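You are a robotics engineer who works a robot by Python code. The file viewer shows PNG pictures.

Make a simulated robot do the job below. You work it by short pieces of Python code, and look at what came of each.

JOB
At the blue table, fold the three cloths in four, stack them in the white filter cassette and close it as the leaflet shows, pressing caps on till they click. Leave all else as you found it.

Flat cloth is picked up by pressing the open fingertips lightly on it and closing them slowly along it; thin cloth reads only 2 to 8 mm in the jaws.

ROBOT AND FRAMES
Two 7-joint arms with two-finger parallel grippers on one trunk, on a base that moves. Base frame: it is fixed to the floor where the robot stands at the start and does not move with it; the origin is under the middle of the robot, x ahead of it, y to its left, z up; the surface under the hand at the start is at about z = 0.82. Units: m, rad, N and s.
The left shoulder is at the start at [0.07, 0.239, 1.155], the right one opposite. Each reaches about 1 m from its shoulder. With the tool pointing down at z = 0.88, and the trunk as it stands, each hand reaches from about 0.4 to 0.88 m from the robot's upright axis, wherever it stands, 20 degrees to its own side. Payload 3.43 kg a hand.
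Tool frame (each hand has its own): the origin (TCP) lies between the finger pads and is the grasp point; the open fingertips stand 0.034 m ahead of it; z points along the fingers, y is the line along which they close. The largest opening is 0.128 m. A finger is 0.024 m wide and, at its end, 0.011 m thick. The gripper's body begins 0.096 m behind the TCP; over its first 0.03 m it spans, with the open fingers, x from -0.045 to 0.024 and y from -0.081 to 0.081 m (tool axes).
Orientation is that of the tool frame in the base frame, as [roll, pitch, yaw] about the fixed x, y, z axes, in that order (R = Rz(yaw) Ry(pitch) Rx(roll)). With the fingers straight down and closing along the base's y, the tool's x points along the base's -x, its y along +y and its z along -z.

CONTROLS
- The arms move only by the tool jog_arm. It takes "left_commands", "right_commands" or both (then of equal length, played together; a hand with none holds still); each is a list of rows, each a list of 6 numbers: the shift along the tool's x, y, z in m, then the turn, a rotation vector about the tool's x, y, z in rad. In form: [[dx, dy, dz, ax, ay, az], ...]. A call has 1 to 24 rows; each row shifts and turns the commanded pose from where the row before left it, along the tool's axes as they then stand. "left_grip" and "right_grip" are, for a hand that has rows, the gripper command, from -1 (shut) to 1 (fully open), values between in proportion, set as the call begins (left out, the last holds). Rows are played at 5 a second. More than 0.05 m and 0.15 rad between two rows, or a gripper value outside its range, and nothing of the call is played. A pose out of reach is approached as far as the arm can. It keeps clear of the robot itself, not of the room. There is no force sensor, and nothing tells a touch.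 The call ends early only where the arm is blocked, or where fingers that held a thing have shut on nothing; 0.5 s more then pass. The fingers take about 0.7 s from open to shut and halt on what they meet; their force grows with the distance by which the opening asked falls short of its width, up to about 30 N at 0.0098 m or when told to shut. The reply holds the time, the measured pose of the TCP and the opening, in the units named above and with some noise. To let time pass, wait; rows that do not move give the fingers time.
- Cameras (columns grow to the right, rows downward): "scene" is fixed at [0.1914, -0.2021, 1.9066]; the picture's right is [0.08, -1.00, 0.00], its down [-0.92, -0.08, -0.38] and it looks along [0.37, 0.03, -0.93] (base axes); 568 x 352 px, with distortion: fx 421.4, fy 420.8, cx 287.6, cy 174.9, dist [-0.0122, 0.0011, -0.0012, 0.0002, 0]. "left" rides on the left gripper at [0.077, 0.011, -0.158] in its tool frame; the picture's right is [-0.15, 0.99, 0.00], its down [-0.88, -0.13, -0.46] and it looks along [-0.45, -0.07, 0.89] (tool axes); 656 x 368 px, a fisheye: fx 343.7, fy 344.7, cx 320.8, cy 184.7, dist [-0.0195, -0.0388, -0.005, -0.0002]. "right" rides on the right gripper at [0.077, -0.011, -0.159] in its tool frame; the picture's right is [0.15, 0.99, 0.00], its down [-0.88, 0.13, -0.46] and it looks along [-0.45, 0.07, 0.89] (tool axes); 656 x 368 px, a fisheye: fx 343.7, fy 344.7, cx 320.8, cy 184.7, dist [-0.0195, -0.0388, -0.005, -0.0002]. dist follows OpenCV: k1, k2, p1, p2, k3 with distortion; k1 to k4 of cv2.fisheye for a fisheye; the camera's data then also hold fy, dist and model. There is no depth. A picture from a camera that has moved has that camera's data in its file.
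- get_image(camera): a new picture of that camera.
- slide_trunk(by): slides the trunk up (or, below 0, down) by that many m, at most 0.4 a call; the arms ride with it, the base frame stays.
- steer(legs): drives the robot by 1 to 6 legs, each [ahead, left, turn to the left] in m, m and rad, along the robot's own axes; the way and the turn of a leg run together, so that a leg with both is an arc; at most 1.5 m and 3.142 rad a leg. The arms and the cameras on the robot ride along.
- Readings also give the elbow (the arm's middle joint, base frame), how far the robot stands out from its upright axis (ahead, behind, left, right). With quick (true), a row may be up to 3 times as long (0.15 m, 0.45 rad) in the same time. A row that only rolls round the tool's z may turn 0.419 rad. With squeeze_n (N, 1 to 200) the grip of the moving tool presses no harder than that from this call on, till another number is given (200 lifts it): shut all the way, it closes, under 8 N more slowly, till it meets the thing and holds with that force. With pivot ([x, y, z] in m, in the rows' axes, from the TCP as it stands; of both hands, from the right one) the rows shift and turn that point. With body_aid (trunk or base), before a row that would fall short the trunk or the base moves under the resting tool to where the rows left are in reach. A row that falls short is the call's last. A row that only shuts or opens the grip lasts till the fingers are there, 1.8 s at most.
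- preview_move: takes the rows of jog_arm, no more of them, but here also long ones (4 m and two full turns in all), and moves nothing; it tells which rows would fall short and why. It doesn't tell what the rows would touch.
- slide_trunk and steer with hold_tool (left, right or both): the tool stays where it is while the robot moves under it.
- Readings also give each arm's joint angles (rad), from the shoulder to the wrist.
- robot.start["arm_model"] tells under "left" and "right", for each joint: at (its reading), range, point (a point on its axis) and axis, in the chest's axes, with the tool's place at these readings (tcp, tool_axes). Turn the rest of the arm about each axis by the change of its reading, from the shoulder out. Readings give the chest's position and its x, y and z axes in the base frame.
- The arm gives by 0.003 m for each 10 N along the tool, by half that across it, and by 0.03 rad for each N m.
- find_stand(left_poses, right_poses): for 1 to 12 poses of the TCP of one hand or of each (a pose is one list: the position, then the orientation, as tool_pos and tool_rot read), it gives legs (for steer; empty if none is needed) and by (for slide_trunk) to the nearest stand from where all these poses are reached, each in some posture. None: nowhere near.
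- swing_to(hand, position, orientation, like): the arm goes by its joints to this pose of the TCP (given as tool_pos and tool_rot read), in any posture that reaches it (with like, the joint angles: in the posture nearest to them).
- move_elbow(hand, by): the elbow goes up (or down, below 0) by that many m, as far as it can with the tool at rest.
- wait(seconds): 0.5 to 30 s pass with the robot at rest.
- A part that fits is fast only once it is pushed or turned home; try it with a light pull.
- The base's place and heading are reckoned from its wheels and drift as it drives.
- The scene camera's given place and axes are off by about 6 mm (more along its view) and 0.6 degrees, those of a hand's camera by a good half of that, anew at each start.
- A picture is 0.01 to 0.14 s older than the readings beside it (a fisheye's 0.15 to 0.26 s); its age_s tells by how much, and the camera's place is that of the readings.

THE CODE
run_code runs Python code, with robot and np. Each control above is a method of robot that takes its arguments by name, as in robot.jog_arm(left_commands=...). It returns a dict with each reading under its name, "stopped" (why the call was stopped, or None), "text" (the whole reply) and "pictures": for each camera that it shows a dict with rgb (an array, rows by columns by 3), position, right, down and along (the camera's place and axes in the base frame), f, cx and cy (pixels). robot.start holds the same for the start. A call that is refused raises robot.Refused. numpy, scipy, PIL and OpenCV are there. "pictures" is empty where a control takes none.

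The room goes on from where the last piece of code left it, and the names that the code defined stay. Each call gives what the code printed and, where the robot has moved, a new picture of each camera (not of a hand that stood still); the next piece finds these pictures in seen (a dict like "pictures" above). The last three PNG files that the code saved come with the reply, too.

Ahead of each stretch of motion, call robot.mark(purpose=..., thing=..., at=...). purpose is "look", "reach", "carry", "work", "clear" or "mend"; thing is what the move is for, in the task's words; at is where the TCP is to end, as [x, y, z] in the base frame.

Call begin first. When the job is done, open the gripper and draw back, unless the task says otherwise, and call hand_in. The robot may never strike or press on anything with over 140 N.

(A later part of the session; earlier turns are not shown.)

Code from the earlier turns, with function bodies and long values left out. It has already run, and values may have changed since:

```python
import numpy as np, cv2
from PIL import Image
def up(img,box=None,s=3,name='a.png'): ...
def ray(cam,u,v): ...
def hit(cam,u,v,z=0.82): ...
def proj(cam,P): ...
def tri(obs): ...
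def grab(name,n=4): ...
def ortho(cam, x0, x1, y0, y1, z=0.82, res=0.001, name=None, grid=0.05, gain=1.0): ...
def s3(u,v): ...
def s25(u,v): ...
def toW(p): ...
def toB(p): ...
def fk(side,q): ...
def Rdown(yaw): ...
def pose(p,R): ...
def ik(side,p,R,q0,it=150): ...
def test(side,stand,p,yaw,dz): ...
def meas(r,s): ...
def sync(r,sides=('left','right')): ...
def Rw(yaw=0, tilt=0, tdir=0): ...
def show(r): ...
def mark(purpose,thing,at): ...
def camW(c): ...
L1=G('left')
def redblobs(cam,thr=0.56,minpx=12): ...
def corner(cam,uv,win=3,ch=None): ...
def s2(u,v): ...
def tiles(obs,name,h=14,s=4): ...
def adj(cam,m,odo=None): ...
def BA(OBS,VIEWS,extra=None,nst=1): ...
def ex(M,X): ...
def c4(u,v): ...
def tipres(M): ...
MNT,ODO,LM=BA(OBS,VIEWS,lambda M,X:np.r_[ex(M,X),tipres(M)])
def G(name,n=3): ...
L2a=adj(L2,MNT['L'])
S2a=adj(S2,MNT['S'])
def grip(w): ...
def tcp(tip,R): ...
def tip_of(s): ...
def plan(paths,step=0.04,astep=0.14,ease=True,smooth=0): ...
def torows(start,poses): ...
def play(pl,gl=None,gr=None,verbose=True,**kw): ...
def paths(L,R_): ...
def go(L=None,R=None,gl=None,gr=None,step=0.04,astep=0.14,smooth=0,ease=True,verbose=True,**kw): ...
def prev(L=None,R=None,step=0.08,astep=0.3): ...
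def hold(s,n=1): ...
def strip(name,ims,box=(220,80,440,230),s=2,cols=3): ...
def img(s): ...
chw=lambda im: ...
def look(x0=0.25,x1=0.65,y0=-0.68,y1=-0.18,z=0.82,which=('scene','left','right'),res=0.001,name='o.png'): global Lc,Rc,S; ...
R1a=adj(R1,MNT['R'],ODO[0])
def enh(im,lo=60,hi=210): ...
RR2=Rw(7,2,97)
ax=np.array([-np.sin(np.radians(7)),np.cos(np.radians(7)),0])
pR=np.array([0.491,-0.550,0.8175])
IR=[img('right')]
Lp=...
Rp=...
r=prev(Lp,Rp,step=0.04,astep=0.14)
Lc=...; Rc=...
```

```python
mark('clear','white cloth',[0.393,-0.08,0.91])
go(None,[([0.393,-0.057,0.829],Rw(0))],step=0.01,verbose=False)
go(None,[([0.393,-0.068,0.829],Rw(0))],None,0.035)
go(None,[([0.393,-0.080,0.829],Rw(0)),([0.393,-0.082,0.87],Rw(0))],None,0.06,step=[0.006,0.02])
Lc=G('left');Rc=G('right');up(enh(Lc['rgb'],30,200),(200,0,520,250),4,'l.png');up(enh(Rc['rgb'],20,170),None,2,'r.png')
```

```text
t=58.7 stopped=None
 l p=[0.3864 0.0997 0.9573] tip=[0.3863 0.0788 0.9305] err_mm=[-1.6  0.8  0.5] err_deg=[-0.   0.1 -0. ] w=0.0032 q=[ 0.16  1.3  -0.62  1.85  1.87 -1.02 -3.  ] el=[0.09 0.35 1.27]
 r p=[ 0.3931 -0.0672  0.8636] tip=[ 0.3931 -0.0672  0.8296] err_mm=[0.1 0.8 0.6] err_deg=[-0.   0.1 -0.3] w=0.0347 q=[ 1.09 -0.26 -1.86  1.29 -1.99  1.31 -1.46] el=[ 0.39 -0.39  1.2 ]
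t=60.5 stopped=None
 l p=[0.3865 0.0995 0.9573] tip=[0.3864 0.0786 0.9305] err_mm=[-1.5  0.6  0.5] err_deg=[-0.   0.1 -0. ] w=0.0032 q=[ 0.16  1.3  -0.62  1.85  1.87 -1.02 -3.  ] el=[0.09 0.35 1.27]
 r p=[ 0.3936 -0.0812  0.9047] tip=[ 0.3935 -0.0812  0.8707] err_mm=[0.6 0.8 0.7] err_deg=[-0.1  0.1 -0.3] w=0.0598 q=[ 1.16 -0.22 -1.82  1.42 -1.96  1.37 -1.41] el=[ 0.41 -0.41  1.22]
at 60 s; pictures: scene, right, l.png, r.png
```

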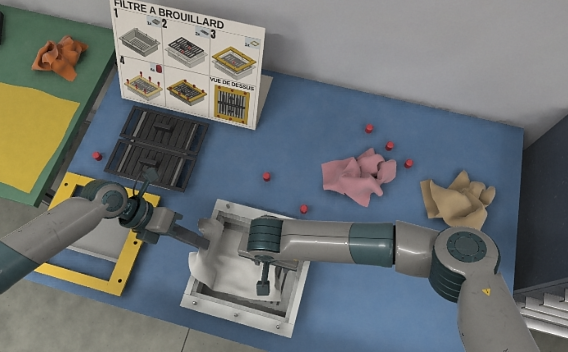

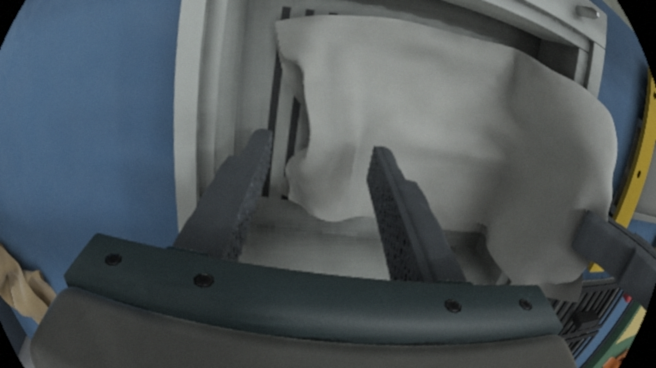

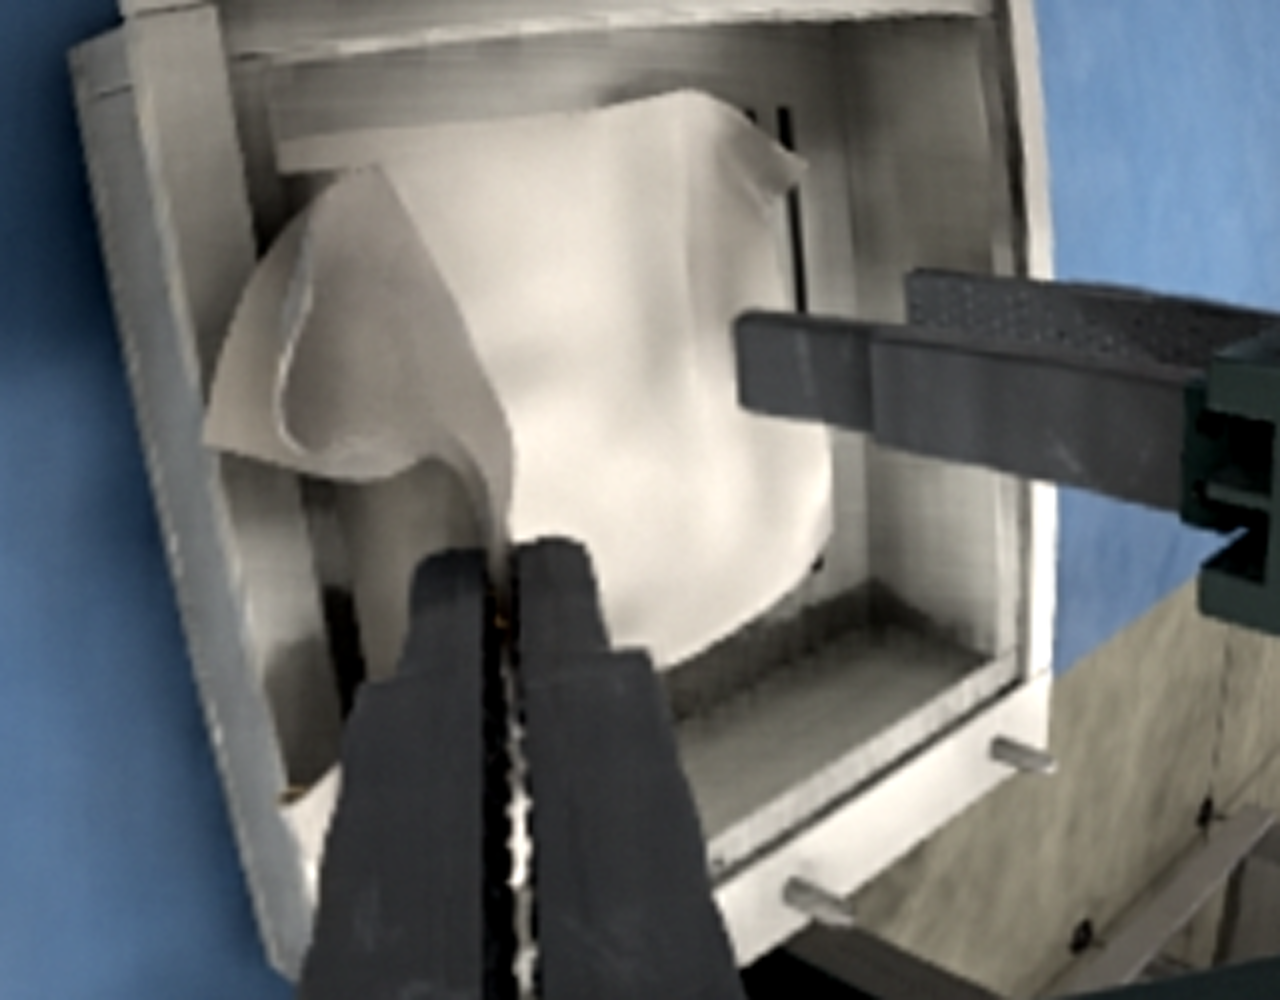

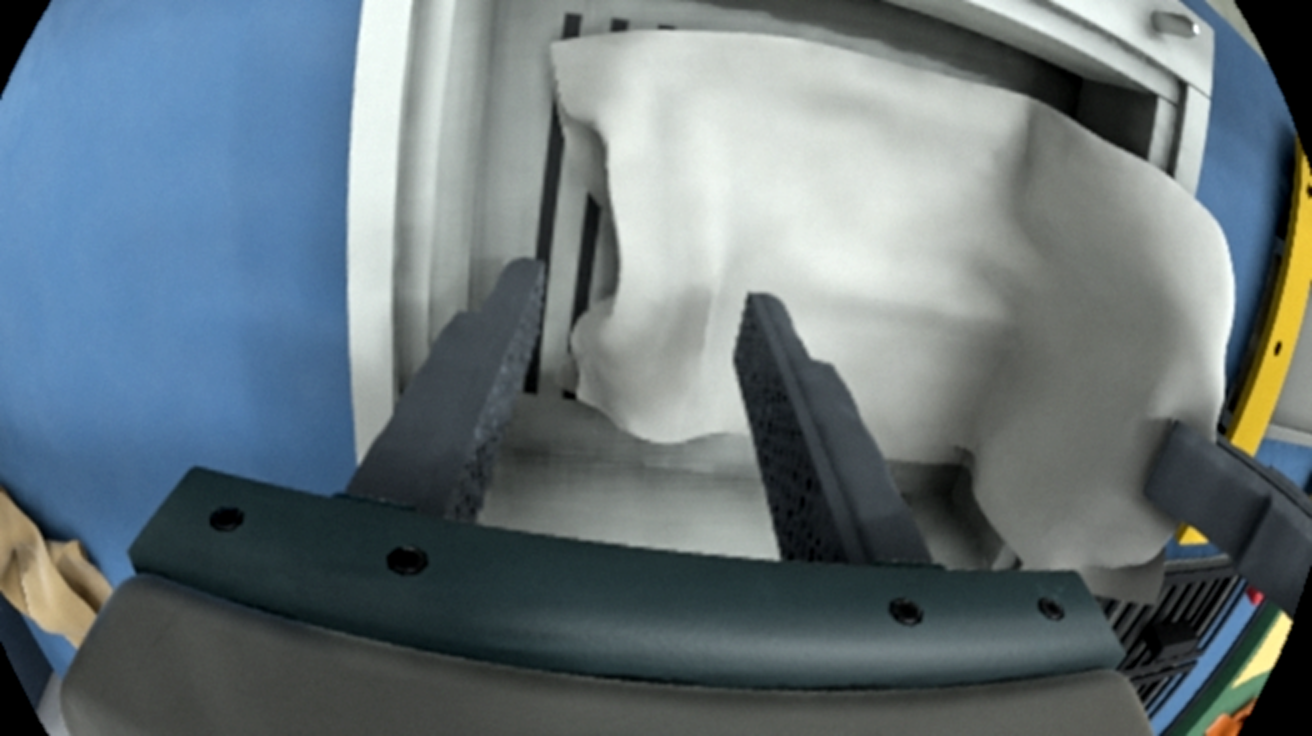

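```python
Rp=[([0.395,-0.09,0.93],Rw(0)),([0.40,-0.20,0.99],Rw(0,5,90)),([0.41,-0.32,1.0],Rw(0,10,90)),([0.42,-0.40,1.0],Rw(0,12,90)),([0.42,-0.44,1.0],Rw(0,12,90)),([0.42,-0.45,1.0],Rw(0,12,90))]
Lp=[([0.388,0.075,0.931],Rw(-180,36,-90)),([0.388,0.05,0.938],Rw(-180,22,-90)),([0.388,0.02,0.935],Rw(-180,5,-90)),([0.388,-0.015,0.92],Rw(-180,14,90)),([0.388,-0.045,0.895],Rw(-180,32,90)),([0.388,-0.066,0.866],Rw(-180,46,90))]
r=prev(Lp,Rp,step=0.04,astep=0.14)
if 'short' not in r['text']:
    mark('work','white cloth',tcp(*Lp[-1]))
    go(Lp,Rp,step=0.035,astep=0.12,smooth=1)
    Lc=G('left');Rc=G('right');up(enh(Lc['rgb'],30,200),None,2,'l.png');up(enh(Rc['rgb'],20,170),(380,0,656,230),5,'r.png')
```

```text
every row is in reach
t=65.2 stopped=None
 l p=[ 0.3873 -0.091   0.8908] tip=[ 0.3873 -0.0666  0.8672] err_mm=[-0.7 -0.6  1.2] err_deg=[-0.   0.2 -0.1] w=0.0028 q=[ 1.09  0.32 -1.96  1.83  1.06 -2.01 -1.42] el=[0.4  0.05 1.19]
 r p=[ 0.4195 -0.4567  1.0345] tip=[ 0.4196 -0.4497  1.0012] err_mm=[-0.5  0.4  1.2] err_deg=[-0.1 -0.2 -0.3] w=0.0598 q=[ 1.32  0.83 -1.67  2.25 -1.86  1.25 -1.7 ] el=[ 0.34 -0.83  1.32]
at 65 s; pictures: scene, right, left, l.png, r.png
```

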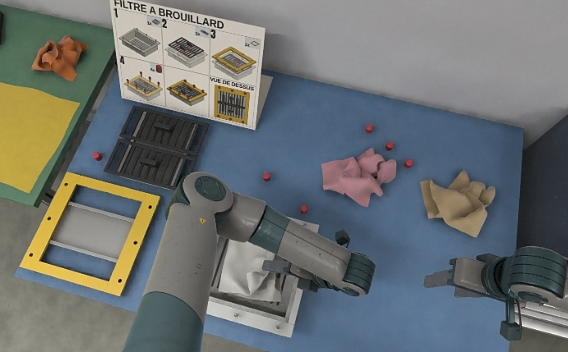

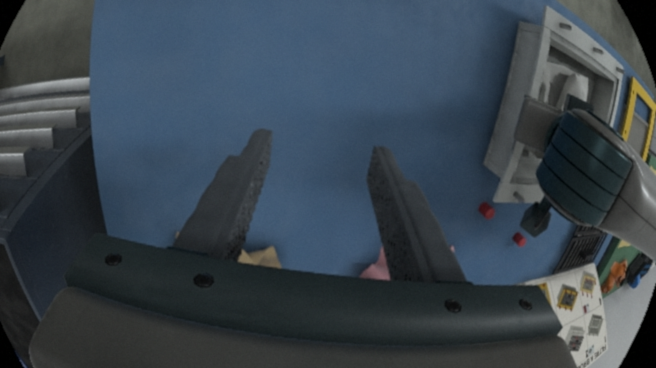

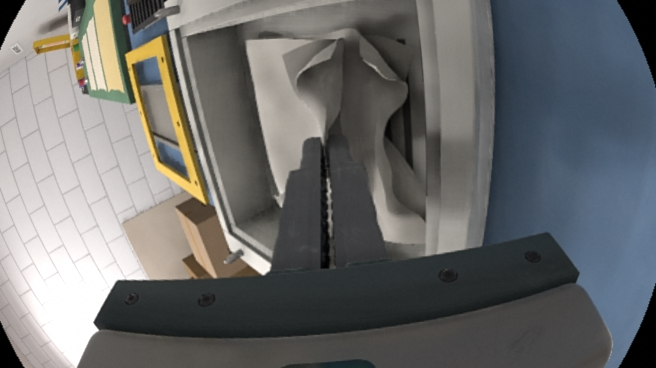

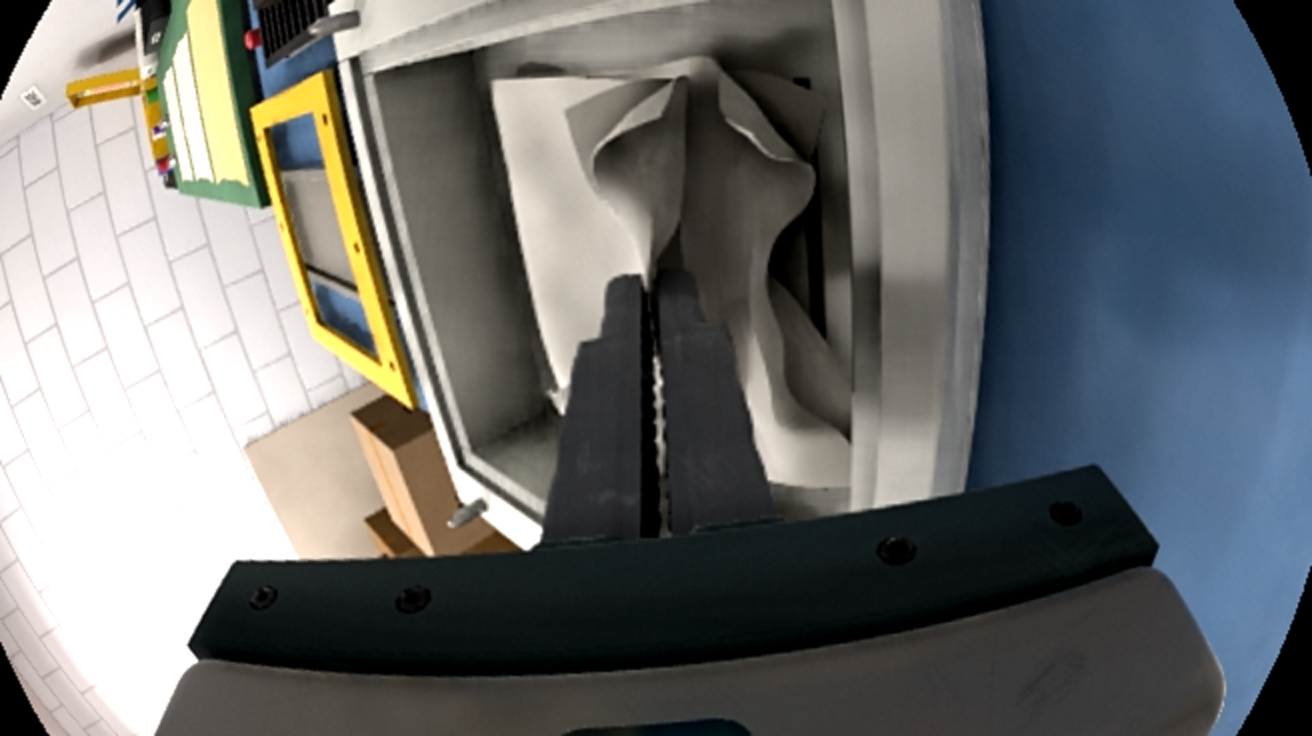

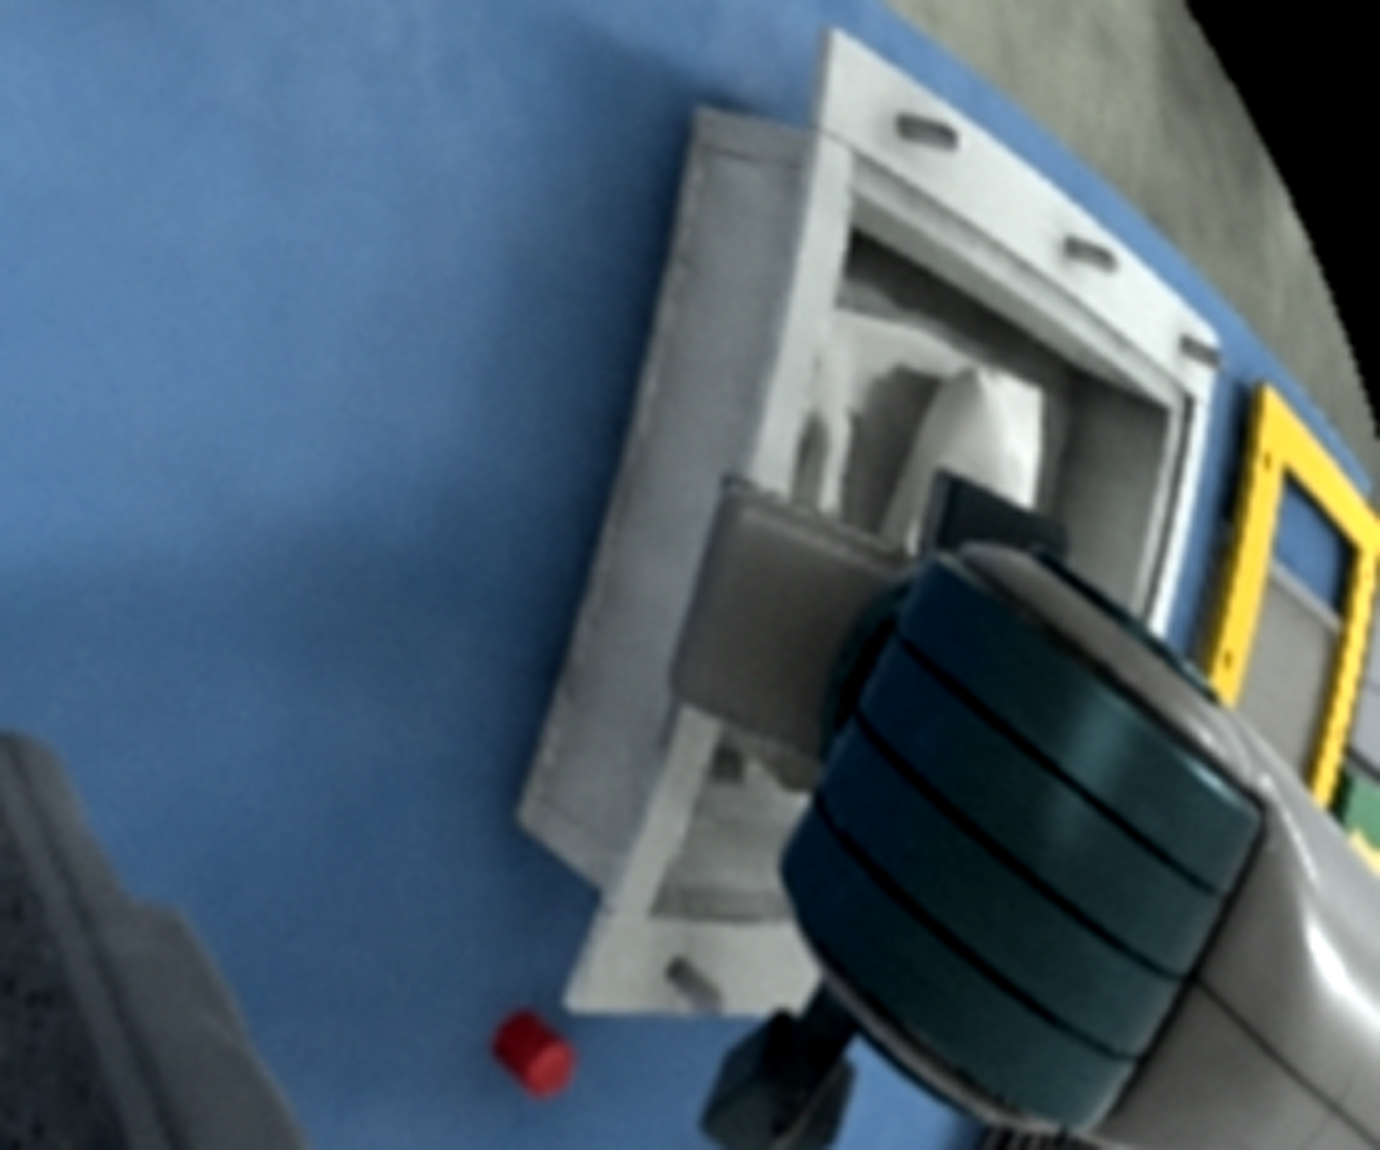

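```python
S=G('scene',6)
T=[]
for c,z in ((S,0.835),(Lc,0.832)):
    c=dict(c);c['rgb']=enh(c['rgb'],40,215)
    ortho(c,0.26,0.50,-0.17,0.11,z=z,res=0.0004,name='o.png',grid=0.02);T.append(np.array(Image.open('o.png')))
Image.fromarray(np.hstack(T)).save('o.png')
```

```text
at 65 s; pictures: o.png
```

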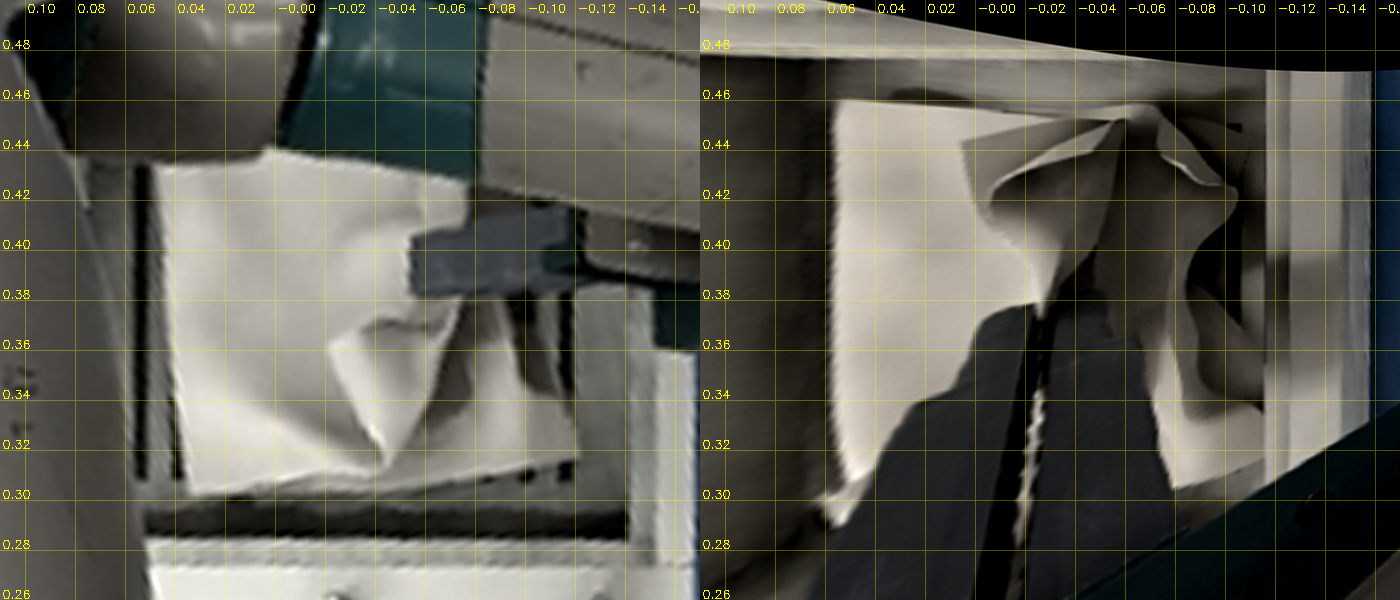

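```python
mark('clear','white cloth',[0.388,-0.10,0.94])
go([([0.388,-0.070,0.866],Rw(-180,44,90))],None,0.035)
go([([0.388,-0.088,0.885],Rw(-180,40,90)),([0.388,-0.085,0.91],Rw(-170,25,90))],None,step=0.015,astep=0.12)
S=G('scene',6);Lc=G('left')
def casview(cams,z=0.835,lo=40,hi=215):
    T=[]
    for c in cams:
        c=dict(c);c['rgb']=enh(c['rgb'],lo,hi)
        ortho(c,0.26,0.50,-0.17,0.11,z=z,res=0.0004,name='o.png',grid=0.02);T.append(np.array(Image.open('o.png')))
    Image.fromarray(np.hstack(T)).save('o.png')
casview([S,Lc]);up(enh(Lc['rgb'],30,200),(150,0,500,280),4,'l.png')
```

```text
t=66.4 stopped=None
 l p=[ 0.3865 -0.0941  0.8919] tip=[ 0.3864 -0.0705  0.8675] err_mm=[-1.5 -0.5  1.4] err_deg=[ 0.1  0.3 -0.1] w=0.0350 q=[ 1.11  0.32 -1.98  1.85  1.09 -1.97 -1.4 ] el=[0.41 0.05 1.2 ]
 r p=[ 0.4195 -0.4567  1.0345] tip=[ 0.4196 -0.4497  1.0012] err_mm=[-0.5  0.4  1.2] err_deg=[-0.1 -0.2 -0.3] w=0.0598 q=[ 1.32  0.84 -1.67  2.25 -1.86  1.25 -1.7 ] el=[ 0.34 -0.83  1.32]
t=68.0 stopped=None
 l p=[ 0.3868 -0.0992  0.9425] tip=[ 0.3868 -0.085   0.9116] err_mm=[-1.2  0.1  1.7] err_deg=[-0.2 -0.  -0. ] w=0.0350 q=[ 1.32  0.48 -2.01  2.12  1.15 -1.66 -1.2 ] el=[0.42 0.11 1.28]
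 r p=[ 0.4193 -0.4564  1.0346] tip=[ 0.4195 -0.4494  1.0013] err_mm=[-0.7  0.7  1.3] err_deg=[-0.1 -0.2 -0.3] w=0.0598 q=[ 1.32  0.84 -1.67  2.25 -1.86  1.25 -1.7 ] el=[ 0.34 -0.83  1.32]
at 68 s; pictures: scene, left, o.png, l.png
```

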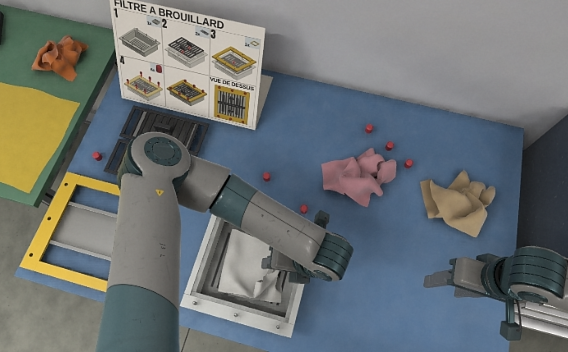

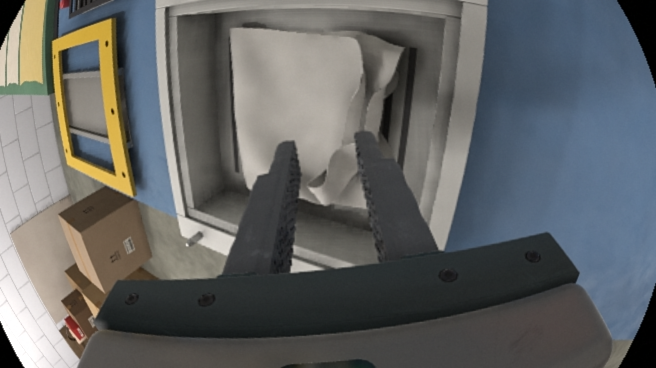

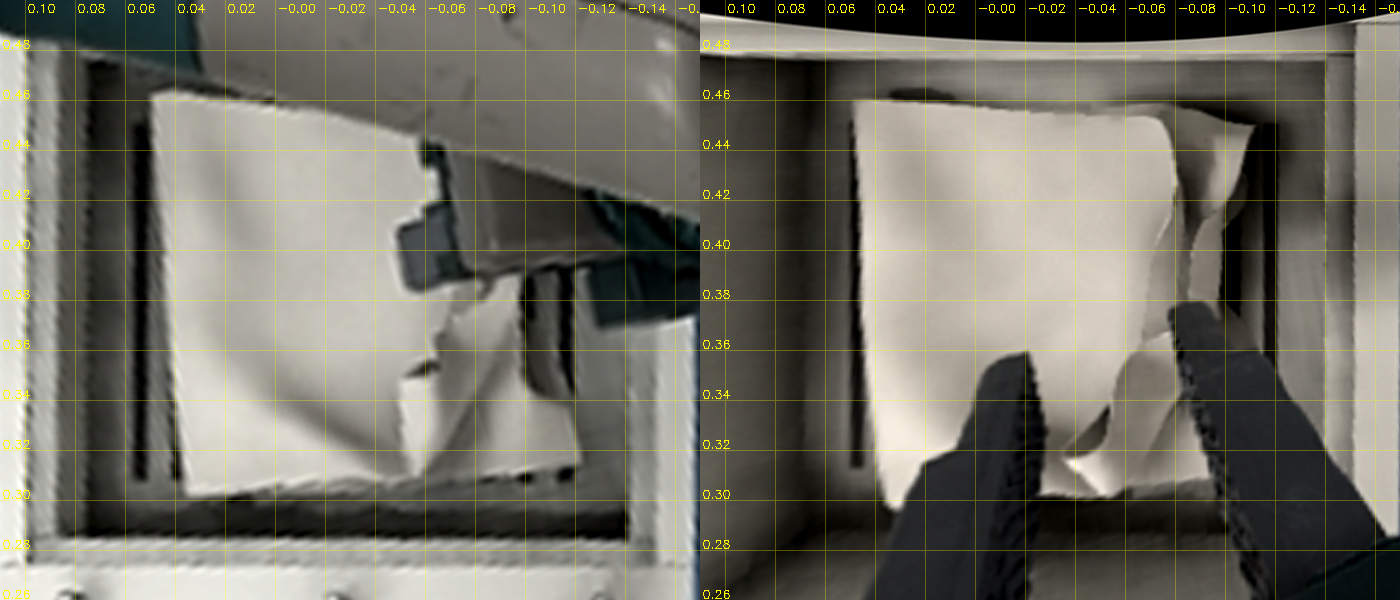

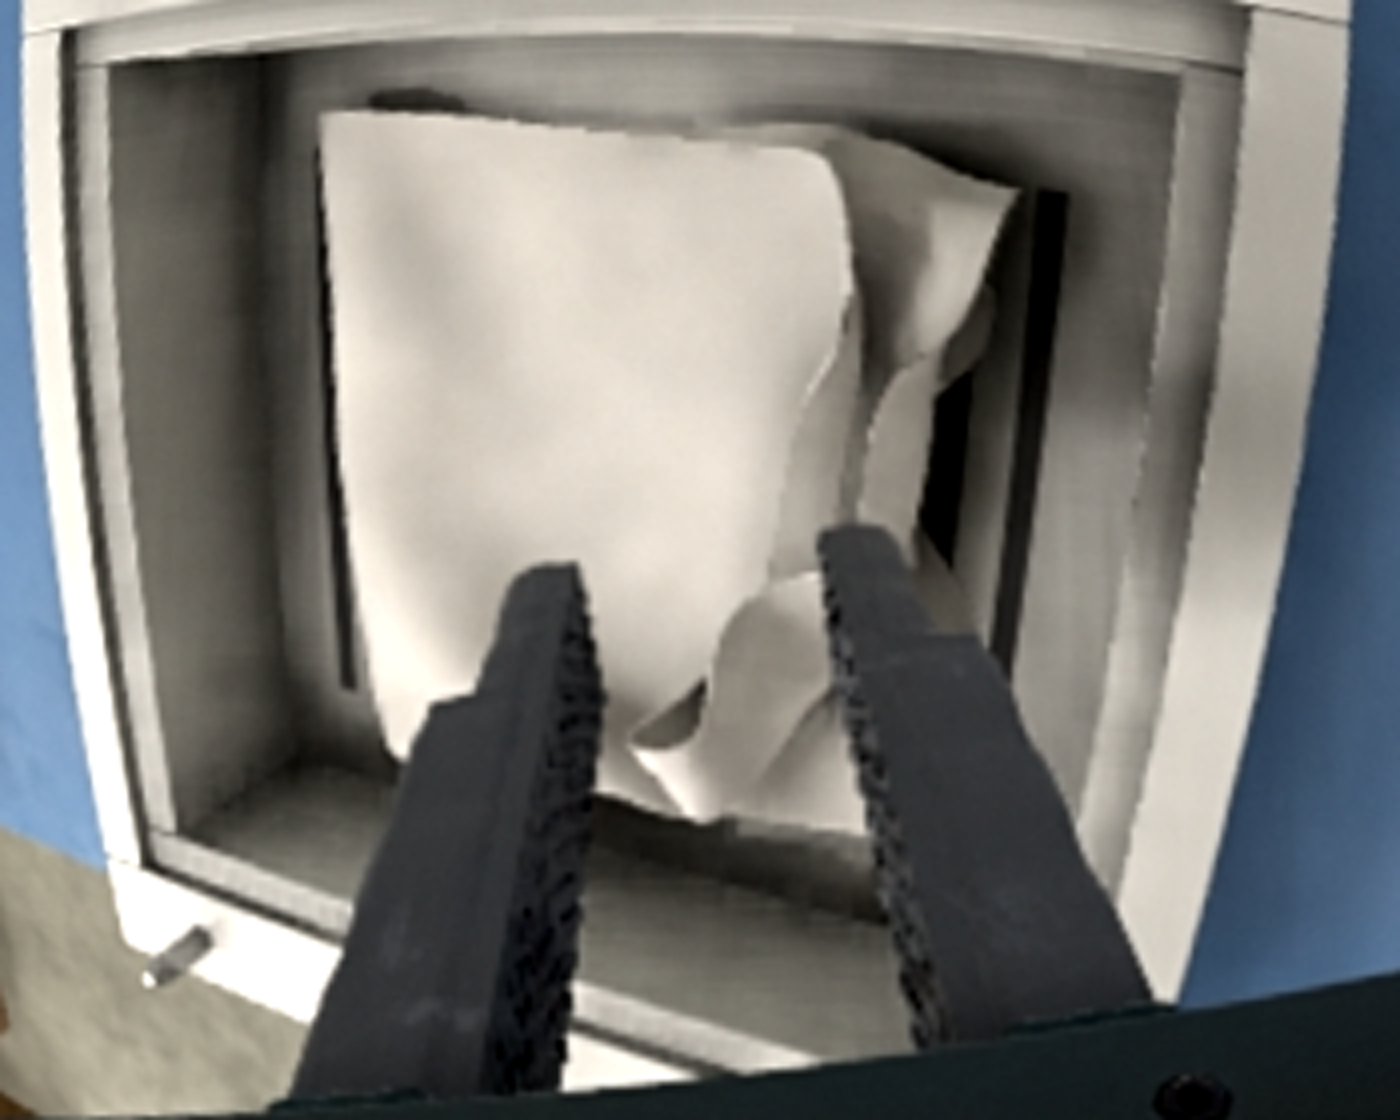

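```python
Rk=Rw(-90)
Lp=[([0.380,-0.03,0.905],Rw(-115,8,90)),([0.378,-0.012,0.885],Rk),([0.378,-0.014,0.852],Rk)]
Lq=[([0.378,-0.045,0.854],Rk),([0.378,-0.07,0.858],Rk),([0.378,-0.10,0.85],Rk),([0.378,-0.116,0.842],Rk),([0.378,-0.118,0.86],Rk),([0.378,-0.10,0.91],Rk)]
r=prev(Lp+Lq,None,step=0.04,astep=0.14)
if 'short' not in r['text']:
    mark('work','white cloth',[0.378,-0.116,0.876])
    go(Lp+Lq,None,0.07,step=[0.03,0.02,0.02]+[0.012]*5+[0.025],smooth=1)
    S=G('scene',6);Lc=G('left');casview([S,Lc]);up(enh(Lc['rgb'],30,200),(150,0,500,280),4,'l.png')
```

```text
every row is in reach
t=74.3 stopped=None
 l p=[ 0.3771 -0.1     0.9453] tip=[ 0.377  -0.1     0.9113] err_mm=[-0.9 -0.   1.3] err_deg=[ 0.   0.1 -0.1] w=0.0700 q=[ 1.1   0.8  -1.7   2.25  1.02 -1.43 -0.06] el=[0.33 0.23 1.25]
 r p=[ 0.4193 -0.4559  1.0346] tip=[ 0.4195 -0.4489  1.0013] err_mm=[-0.7  1.2  1.3] err_deg=[-0.1 -0.2 -0.3] w=0.0598 q=[ 1.32  0.83 -1.67  2.25 -1.86  1.25 -1.7 ] el=[ 0.34 -0.83  1.32]
at 74 s; pictures: scene, left, o.png, l.png
```

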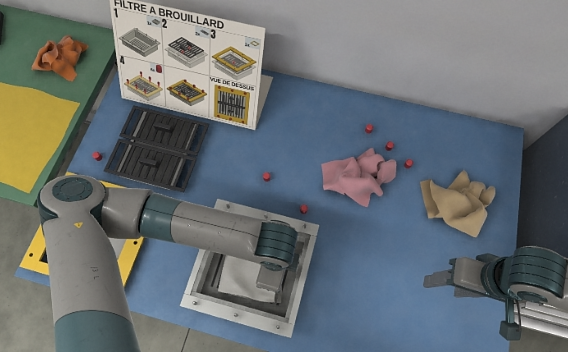

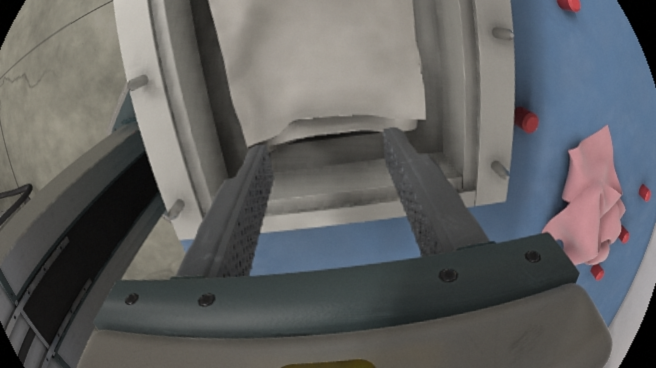

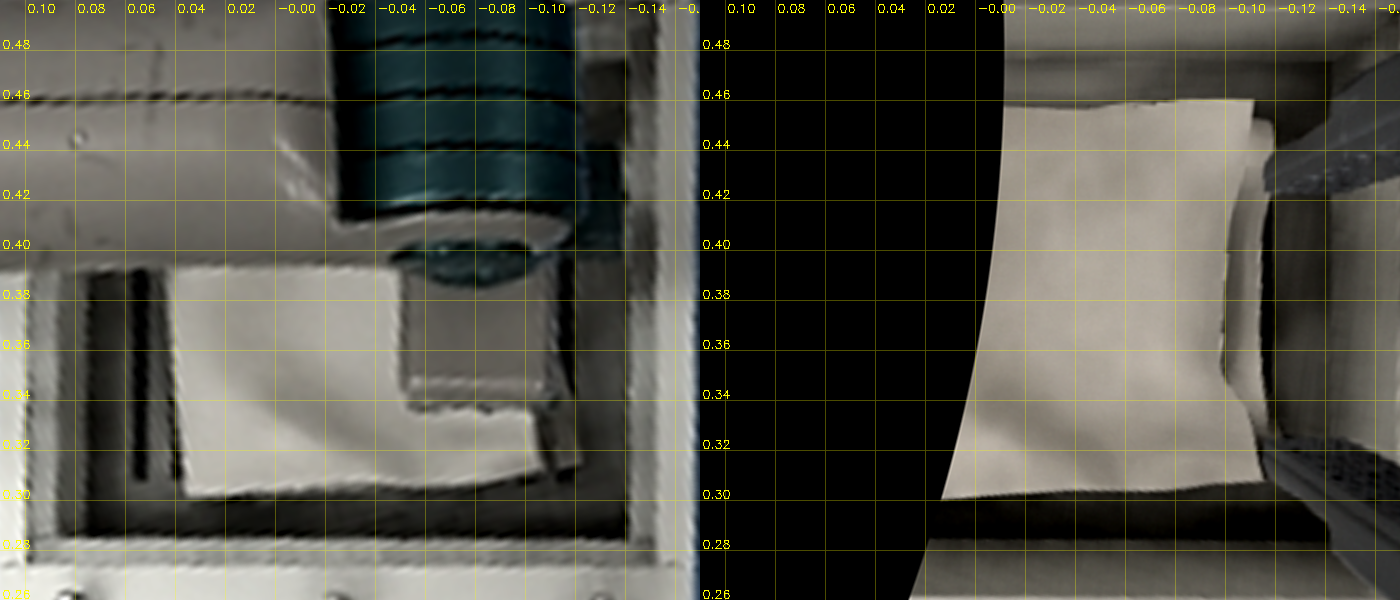

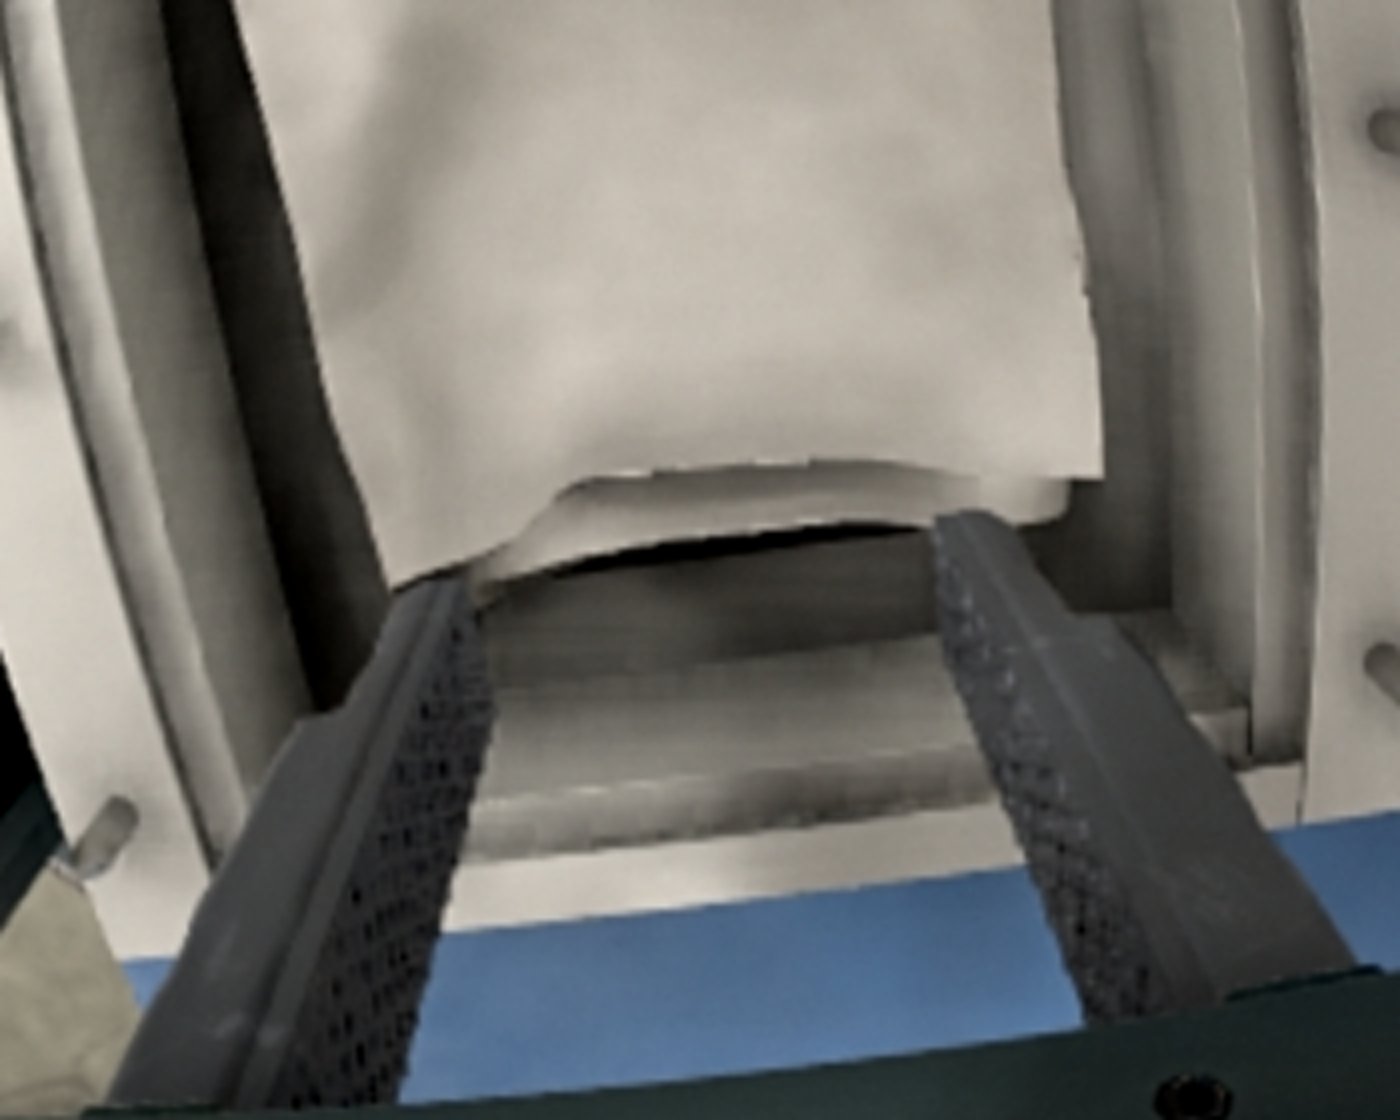

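```python
L1a=adj(L1,MNT['L'],ODO[0])
T=[]
for c in (S2a,R1a,L2a,L1a):
    c=dict(c); g=c['rgb'].astype(float); c['rgb']=np.clip((g-40)*1.6,0,255).astype(np.uint8)
    ortho(c,0.59,0.82,-0.37,-0.11,z=0.835,res=0.00035,name='o.png',grid=0.05);T.append(np.array(Image.open('o.png')))
Image.fromarray(np.vstack([np.hstack(T[:2]),np.hstack(T[2:])])).save('o.png')
```

```text
at 74 s; pictures: o.png
```

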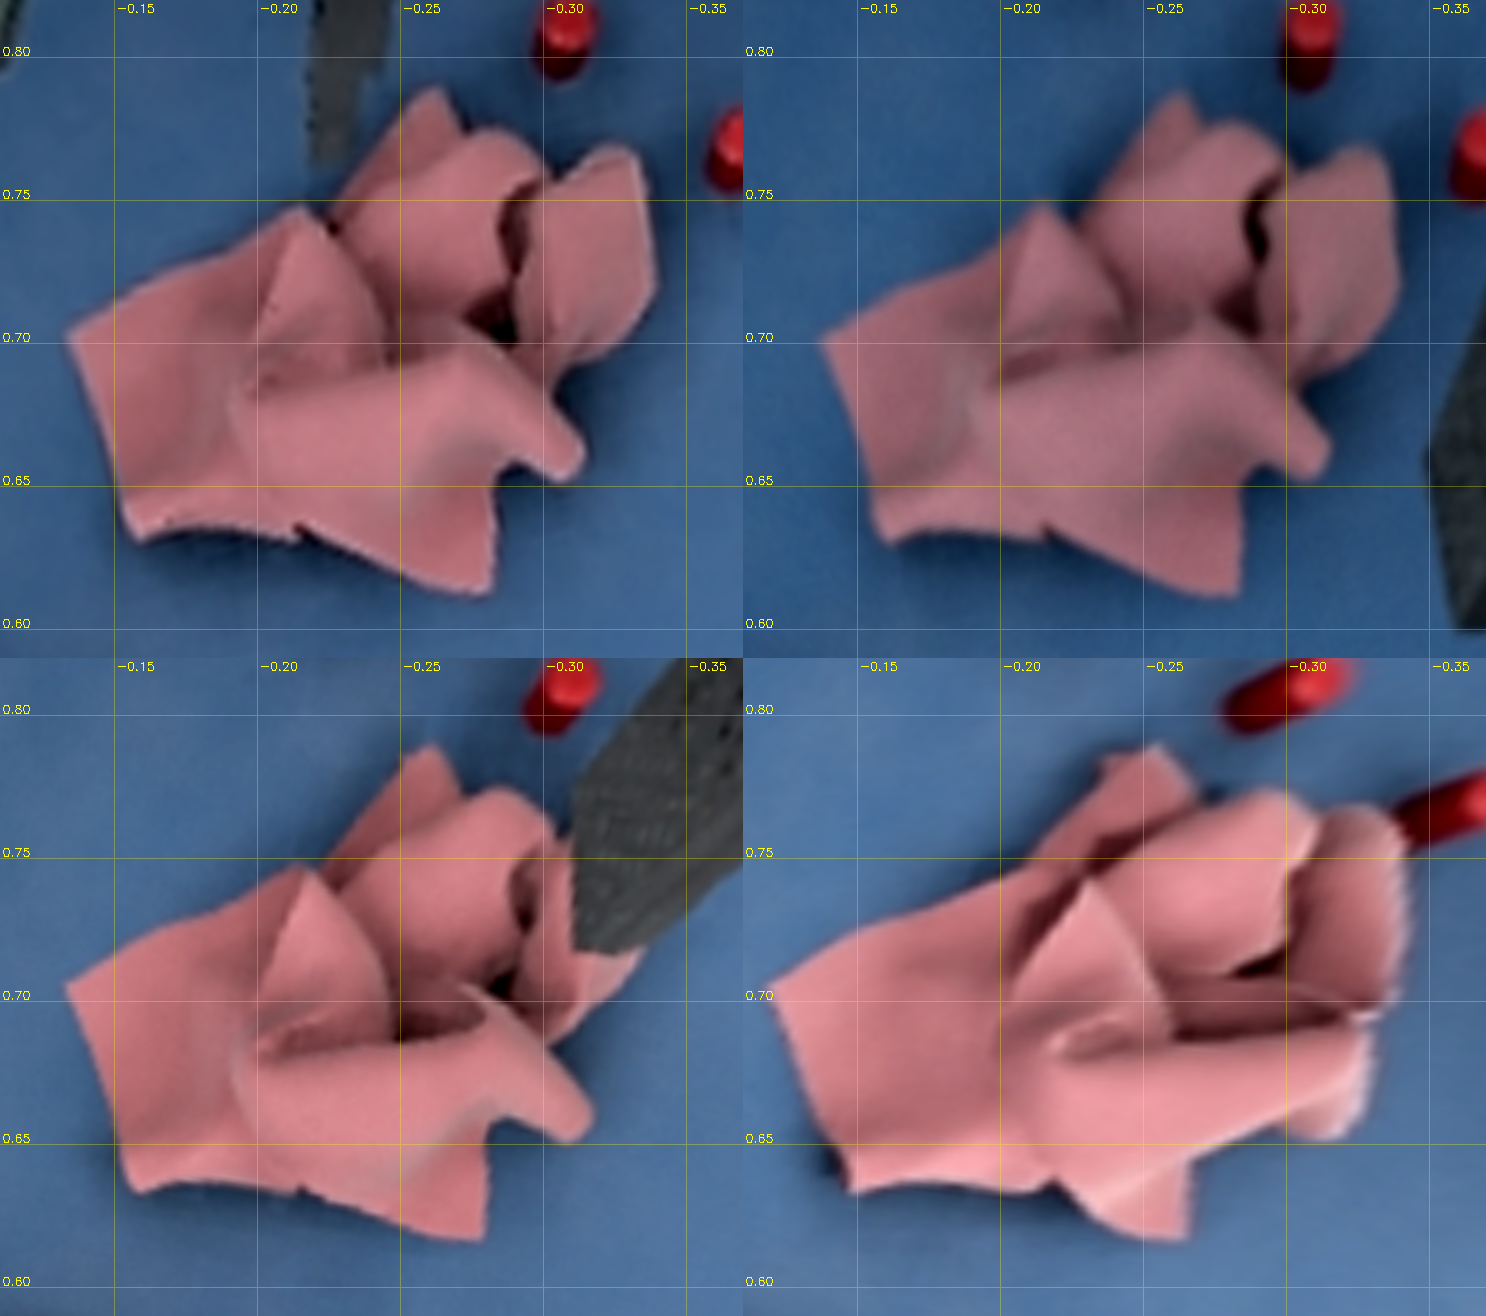

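```python
bis=np.array([-0.43,-0.90,0]);bis/=np.linalg.norm(bis); Acn=np.array([0.709,-0.134,0.])
gA=Acn+bis*0.030
RA=Rw(-25.5)
Lp=[([0.45,-0.10,0.97],Rw(-75)),([0.64,-0.14,0.95],Rw(-35)),(gA+[0,0,0.885],RA)]
Rp=[([0.46,-0.43,0.99],Rw(-12,8,90)),([0.55,-0.39,0.95],Rw(-42,2,90)),([0.585,-0.365,0.92],Rw(-50))]
r=prev(Lp+[(gA+[0,0,0.818],RA)],Rp+[Rp[-1]],step=0.04,astep=0.14)
if 'short' not in r['text']:
    mark('reach','pink cloth',tcp(*Lp[-1]))
    go(Lp,Rp,0.056,0.045,step=0.04,smooth=2)
    Lc=G('left');Rc=G('right');up(enh(Lc['rgb'],30,200),None,2.4,'l.png');up(enh(Rc['rgb'],20,170),None,2.4,'r.png')
```

```text
every row is in reach
t=77.7 stopped=None
 l p=[ 0.6957 -0.1608  0.92  ] tip=[ 0.6956 -0.1608  0.886 ] err_mm=[-0.4  0.2  1. ] err_deg=[0.1 0.2 0.2] w=0.0560 q=[ 1.18  0.3  -1.47  1.03  1.25 -1.37  0.3 ] el=[0.43 0.04 1.24]
 r p=[ 0.5851 -0.3648  0.9548] tip=[ 0.5852 -0.3649  0.9208] err_mm=[0.1 0.2 0.8] err_deg=[-0.2 -0.2 -0.1] w=0.0448 q=[ 1.27  0.37 -1.65  1.53 -1.86  1.37 -1.07] el=[ 0.43 -0.66  1.27]
at 78 s; pictures: scene, right, left, l.png, r.png
```

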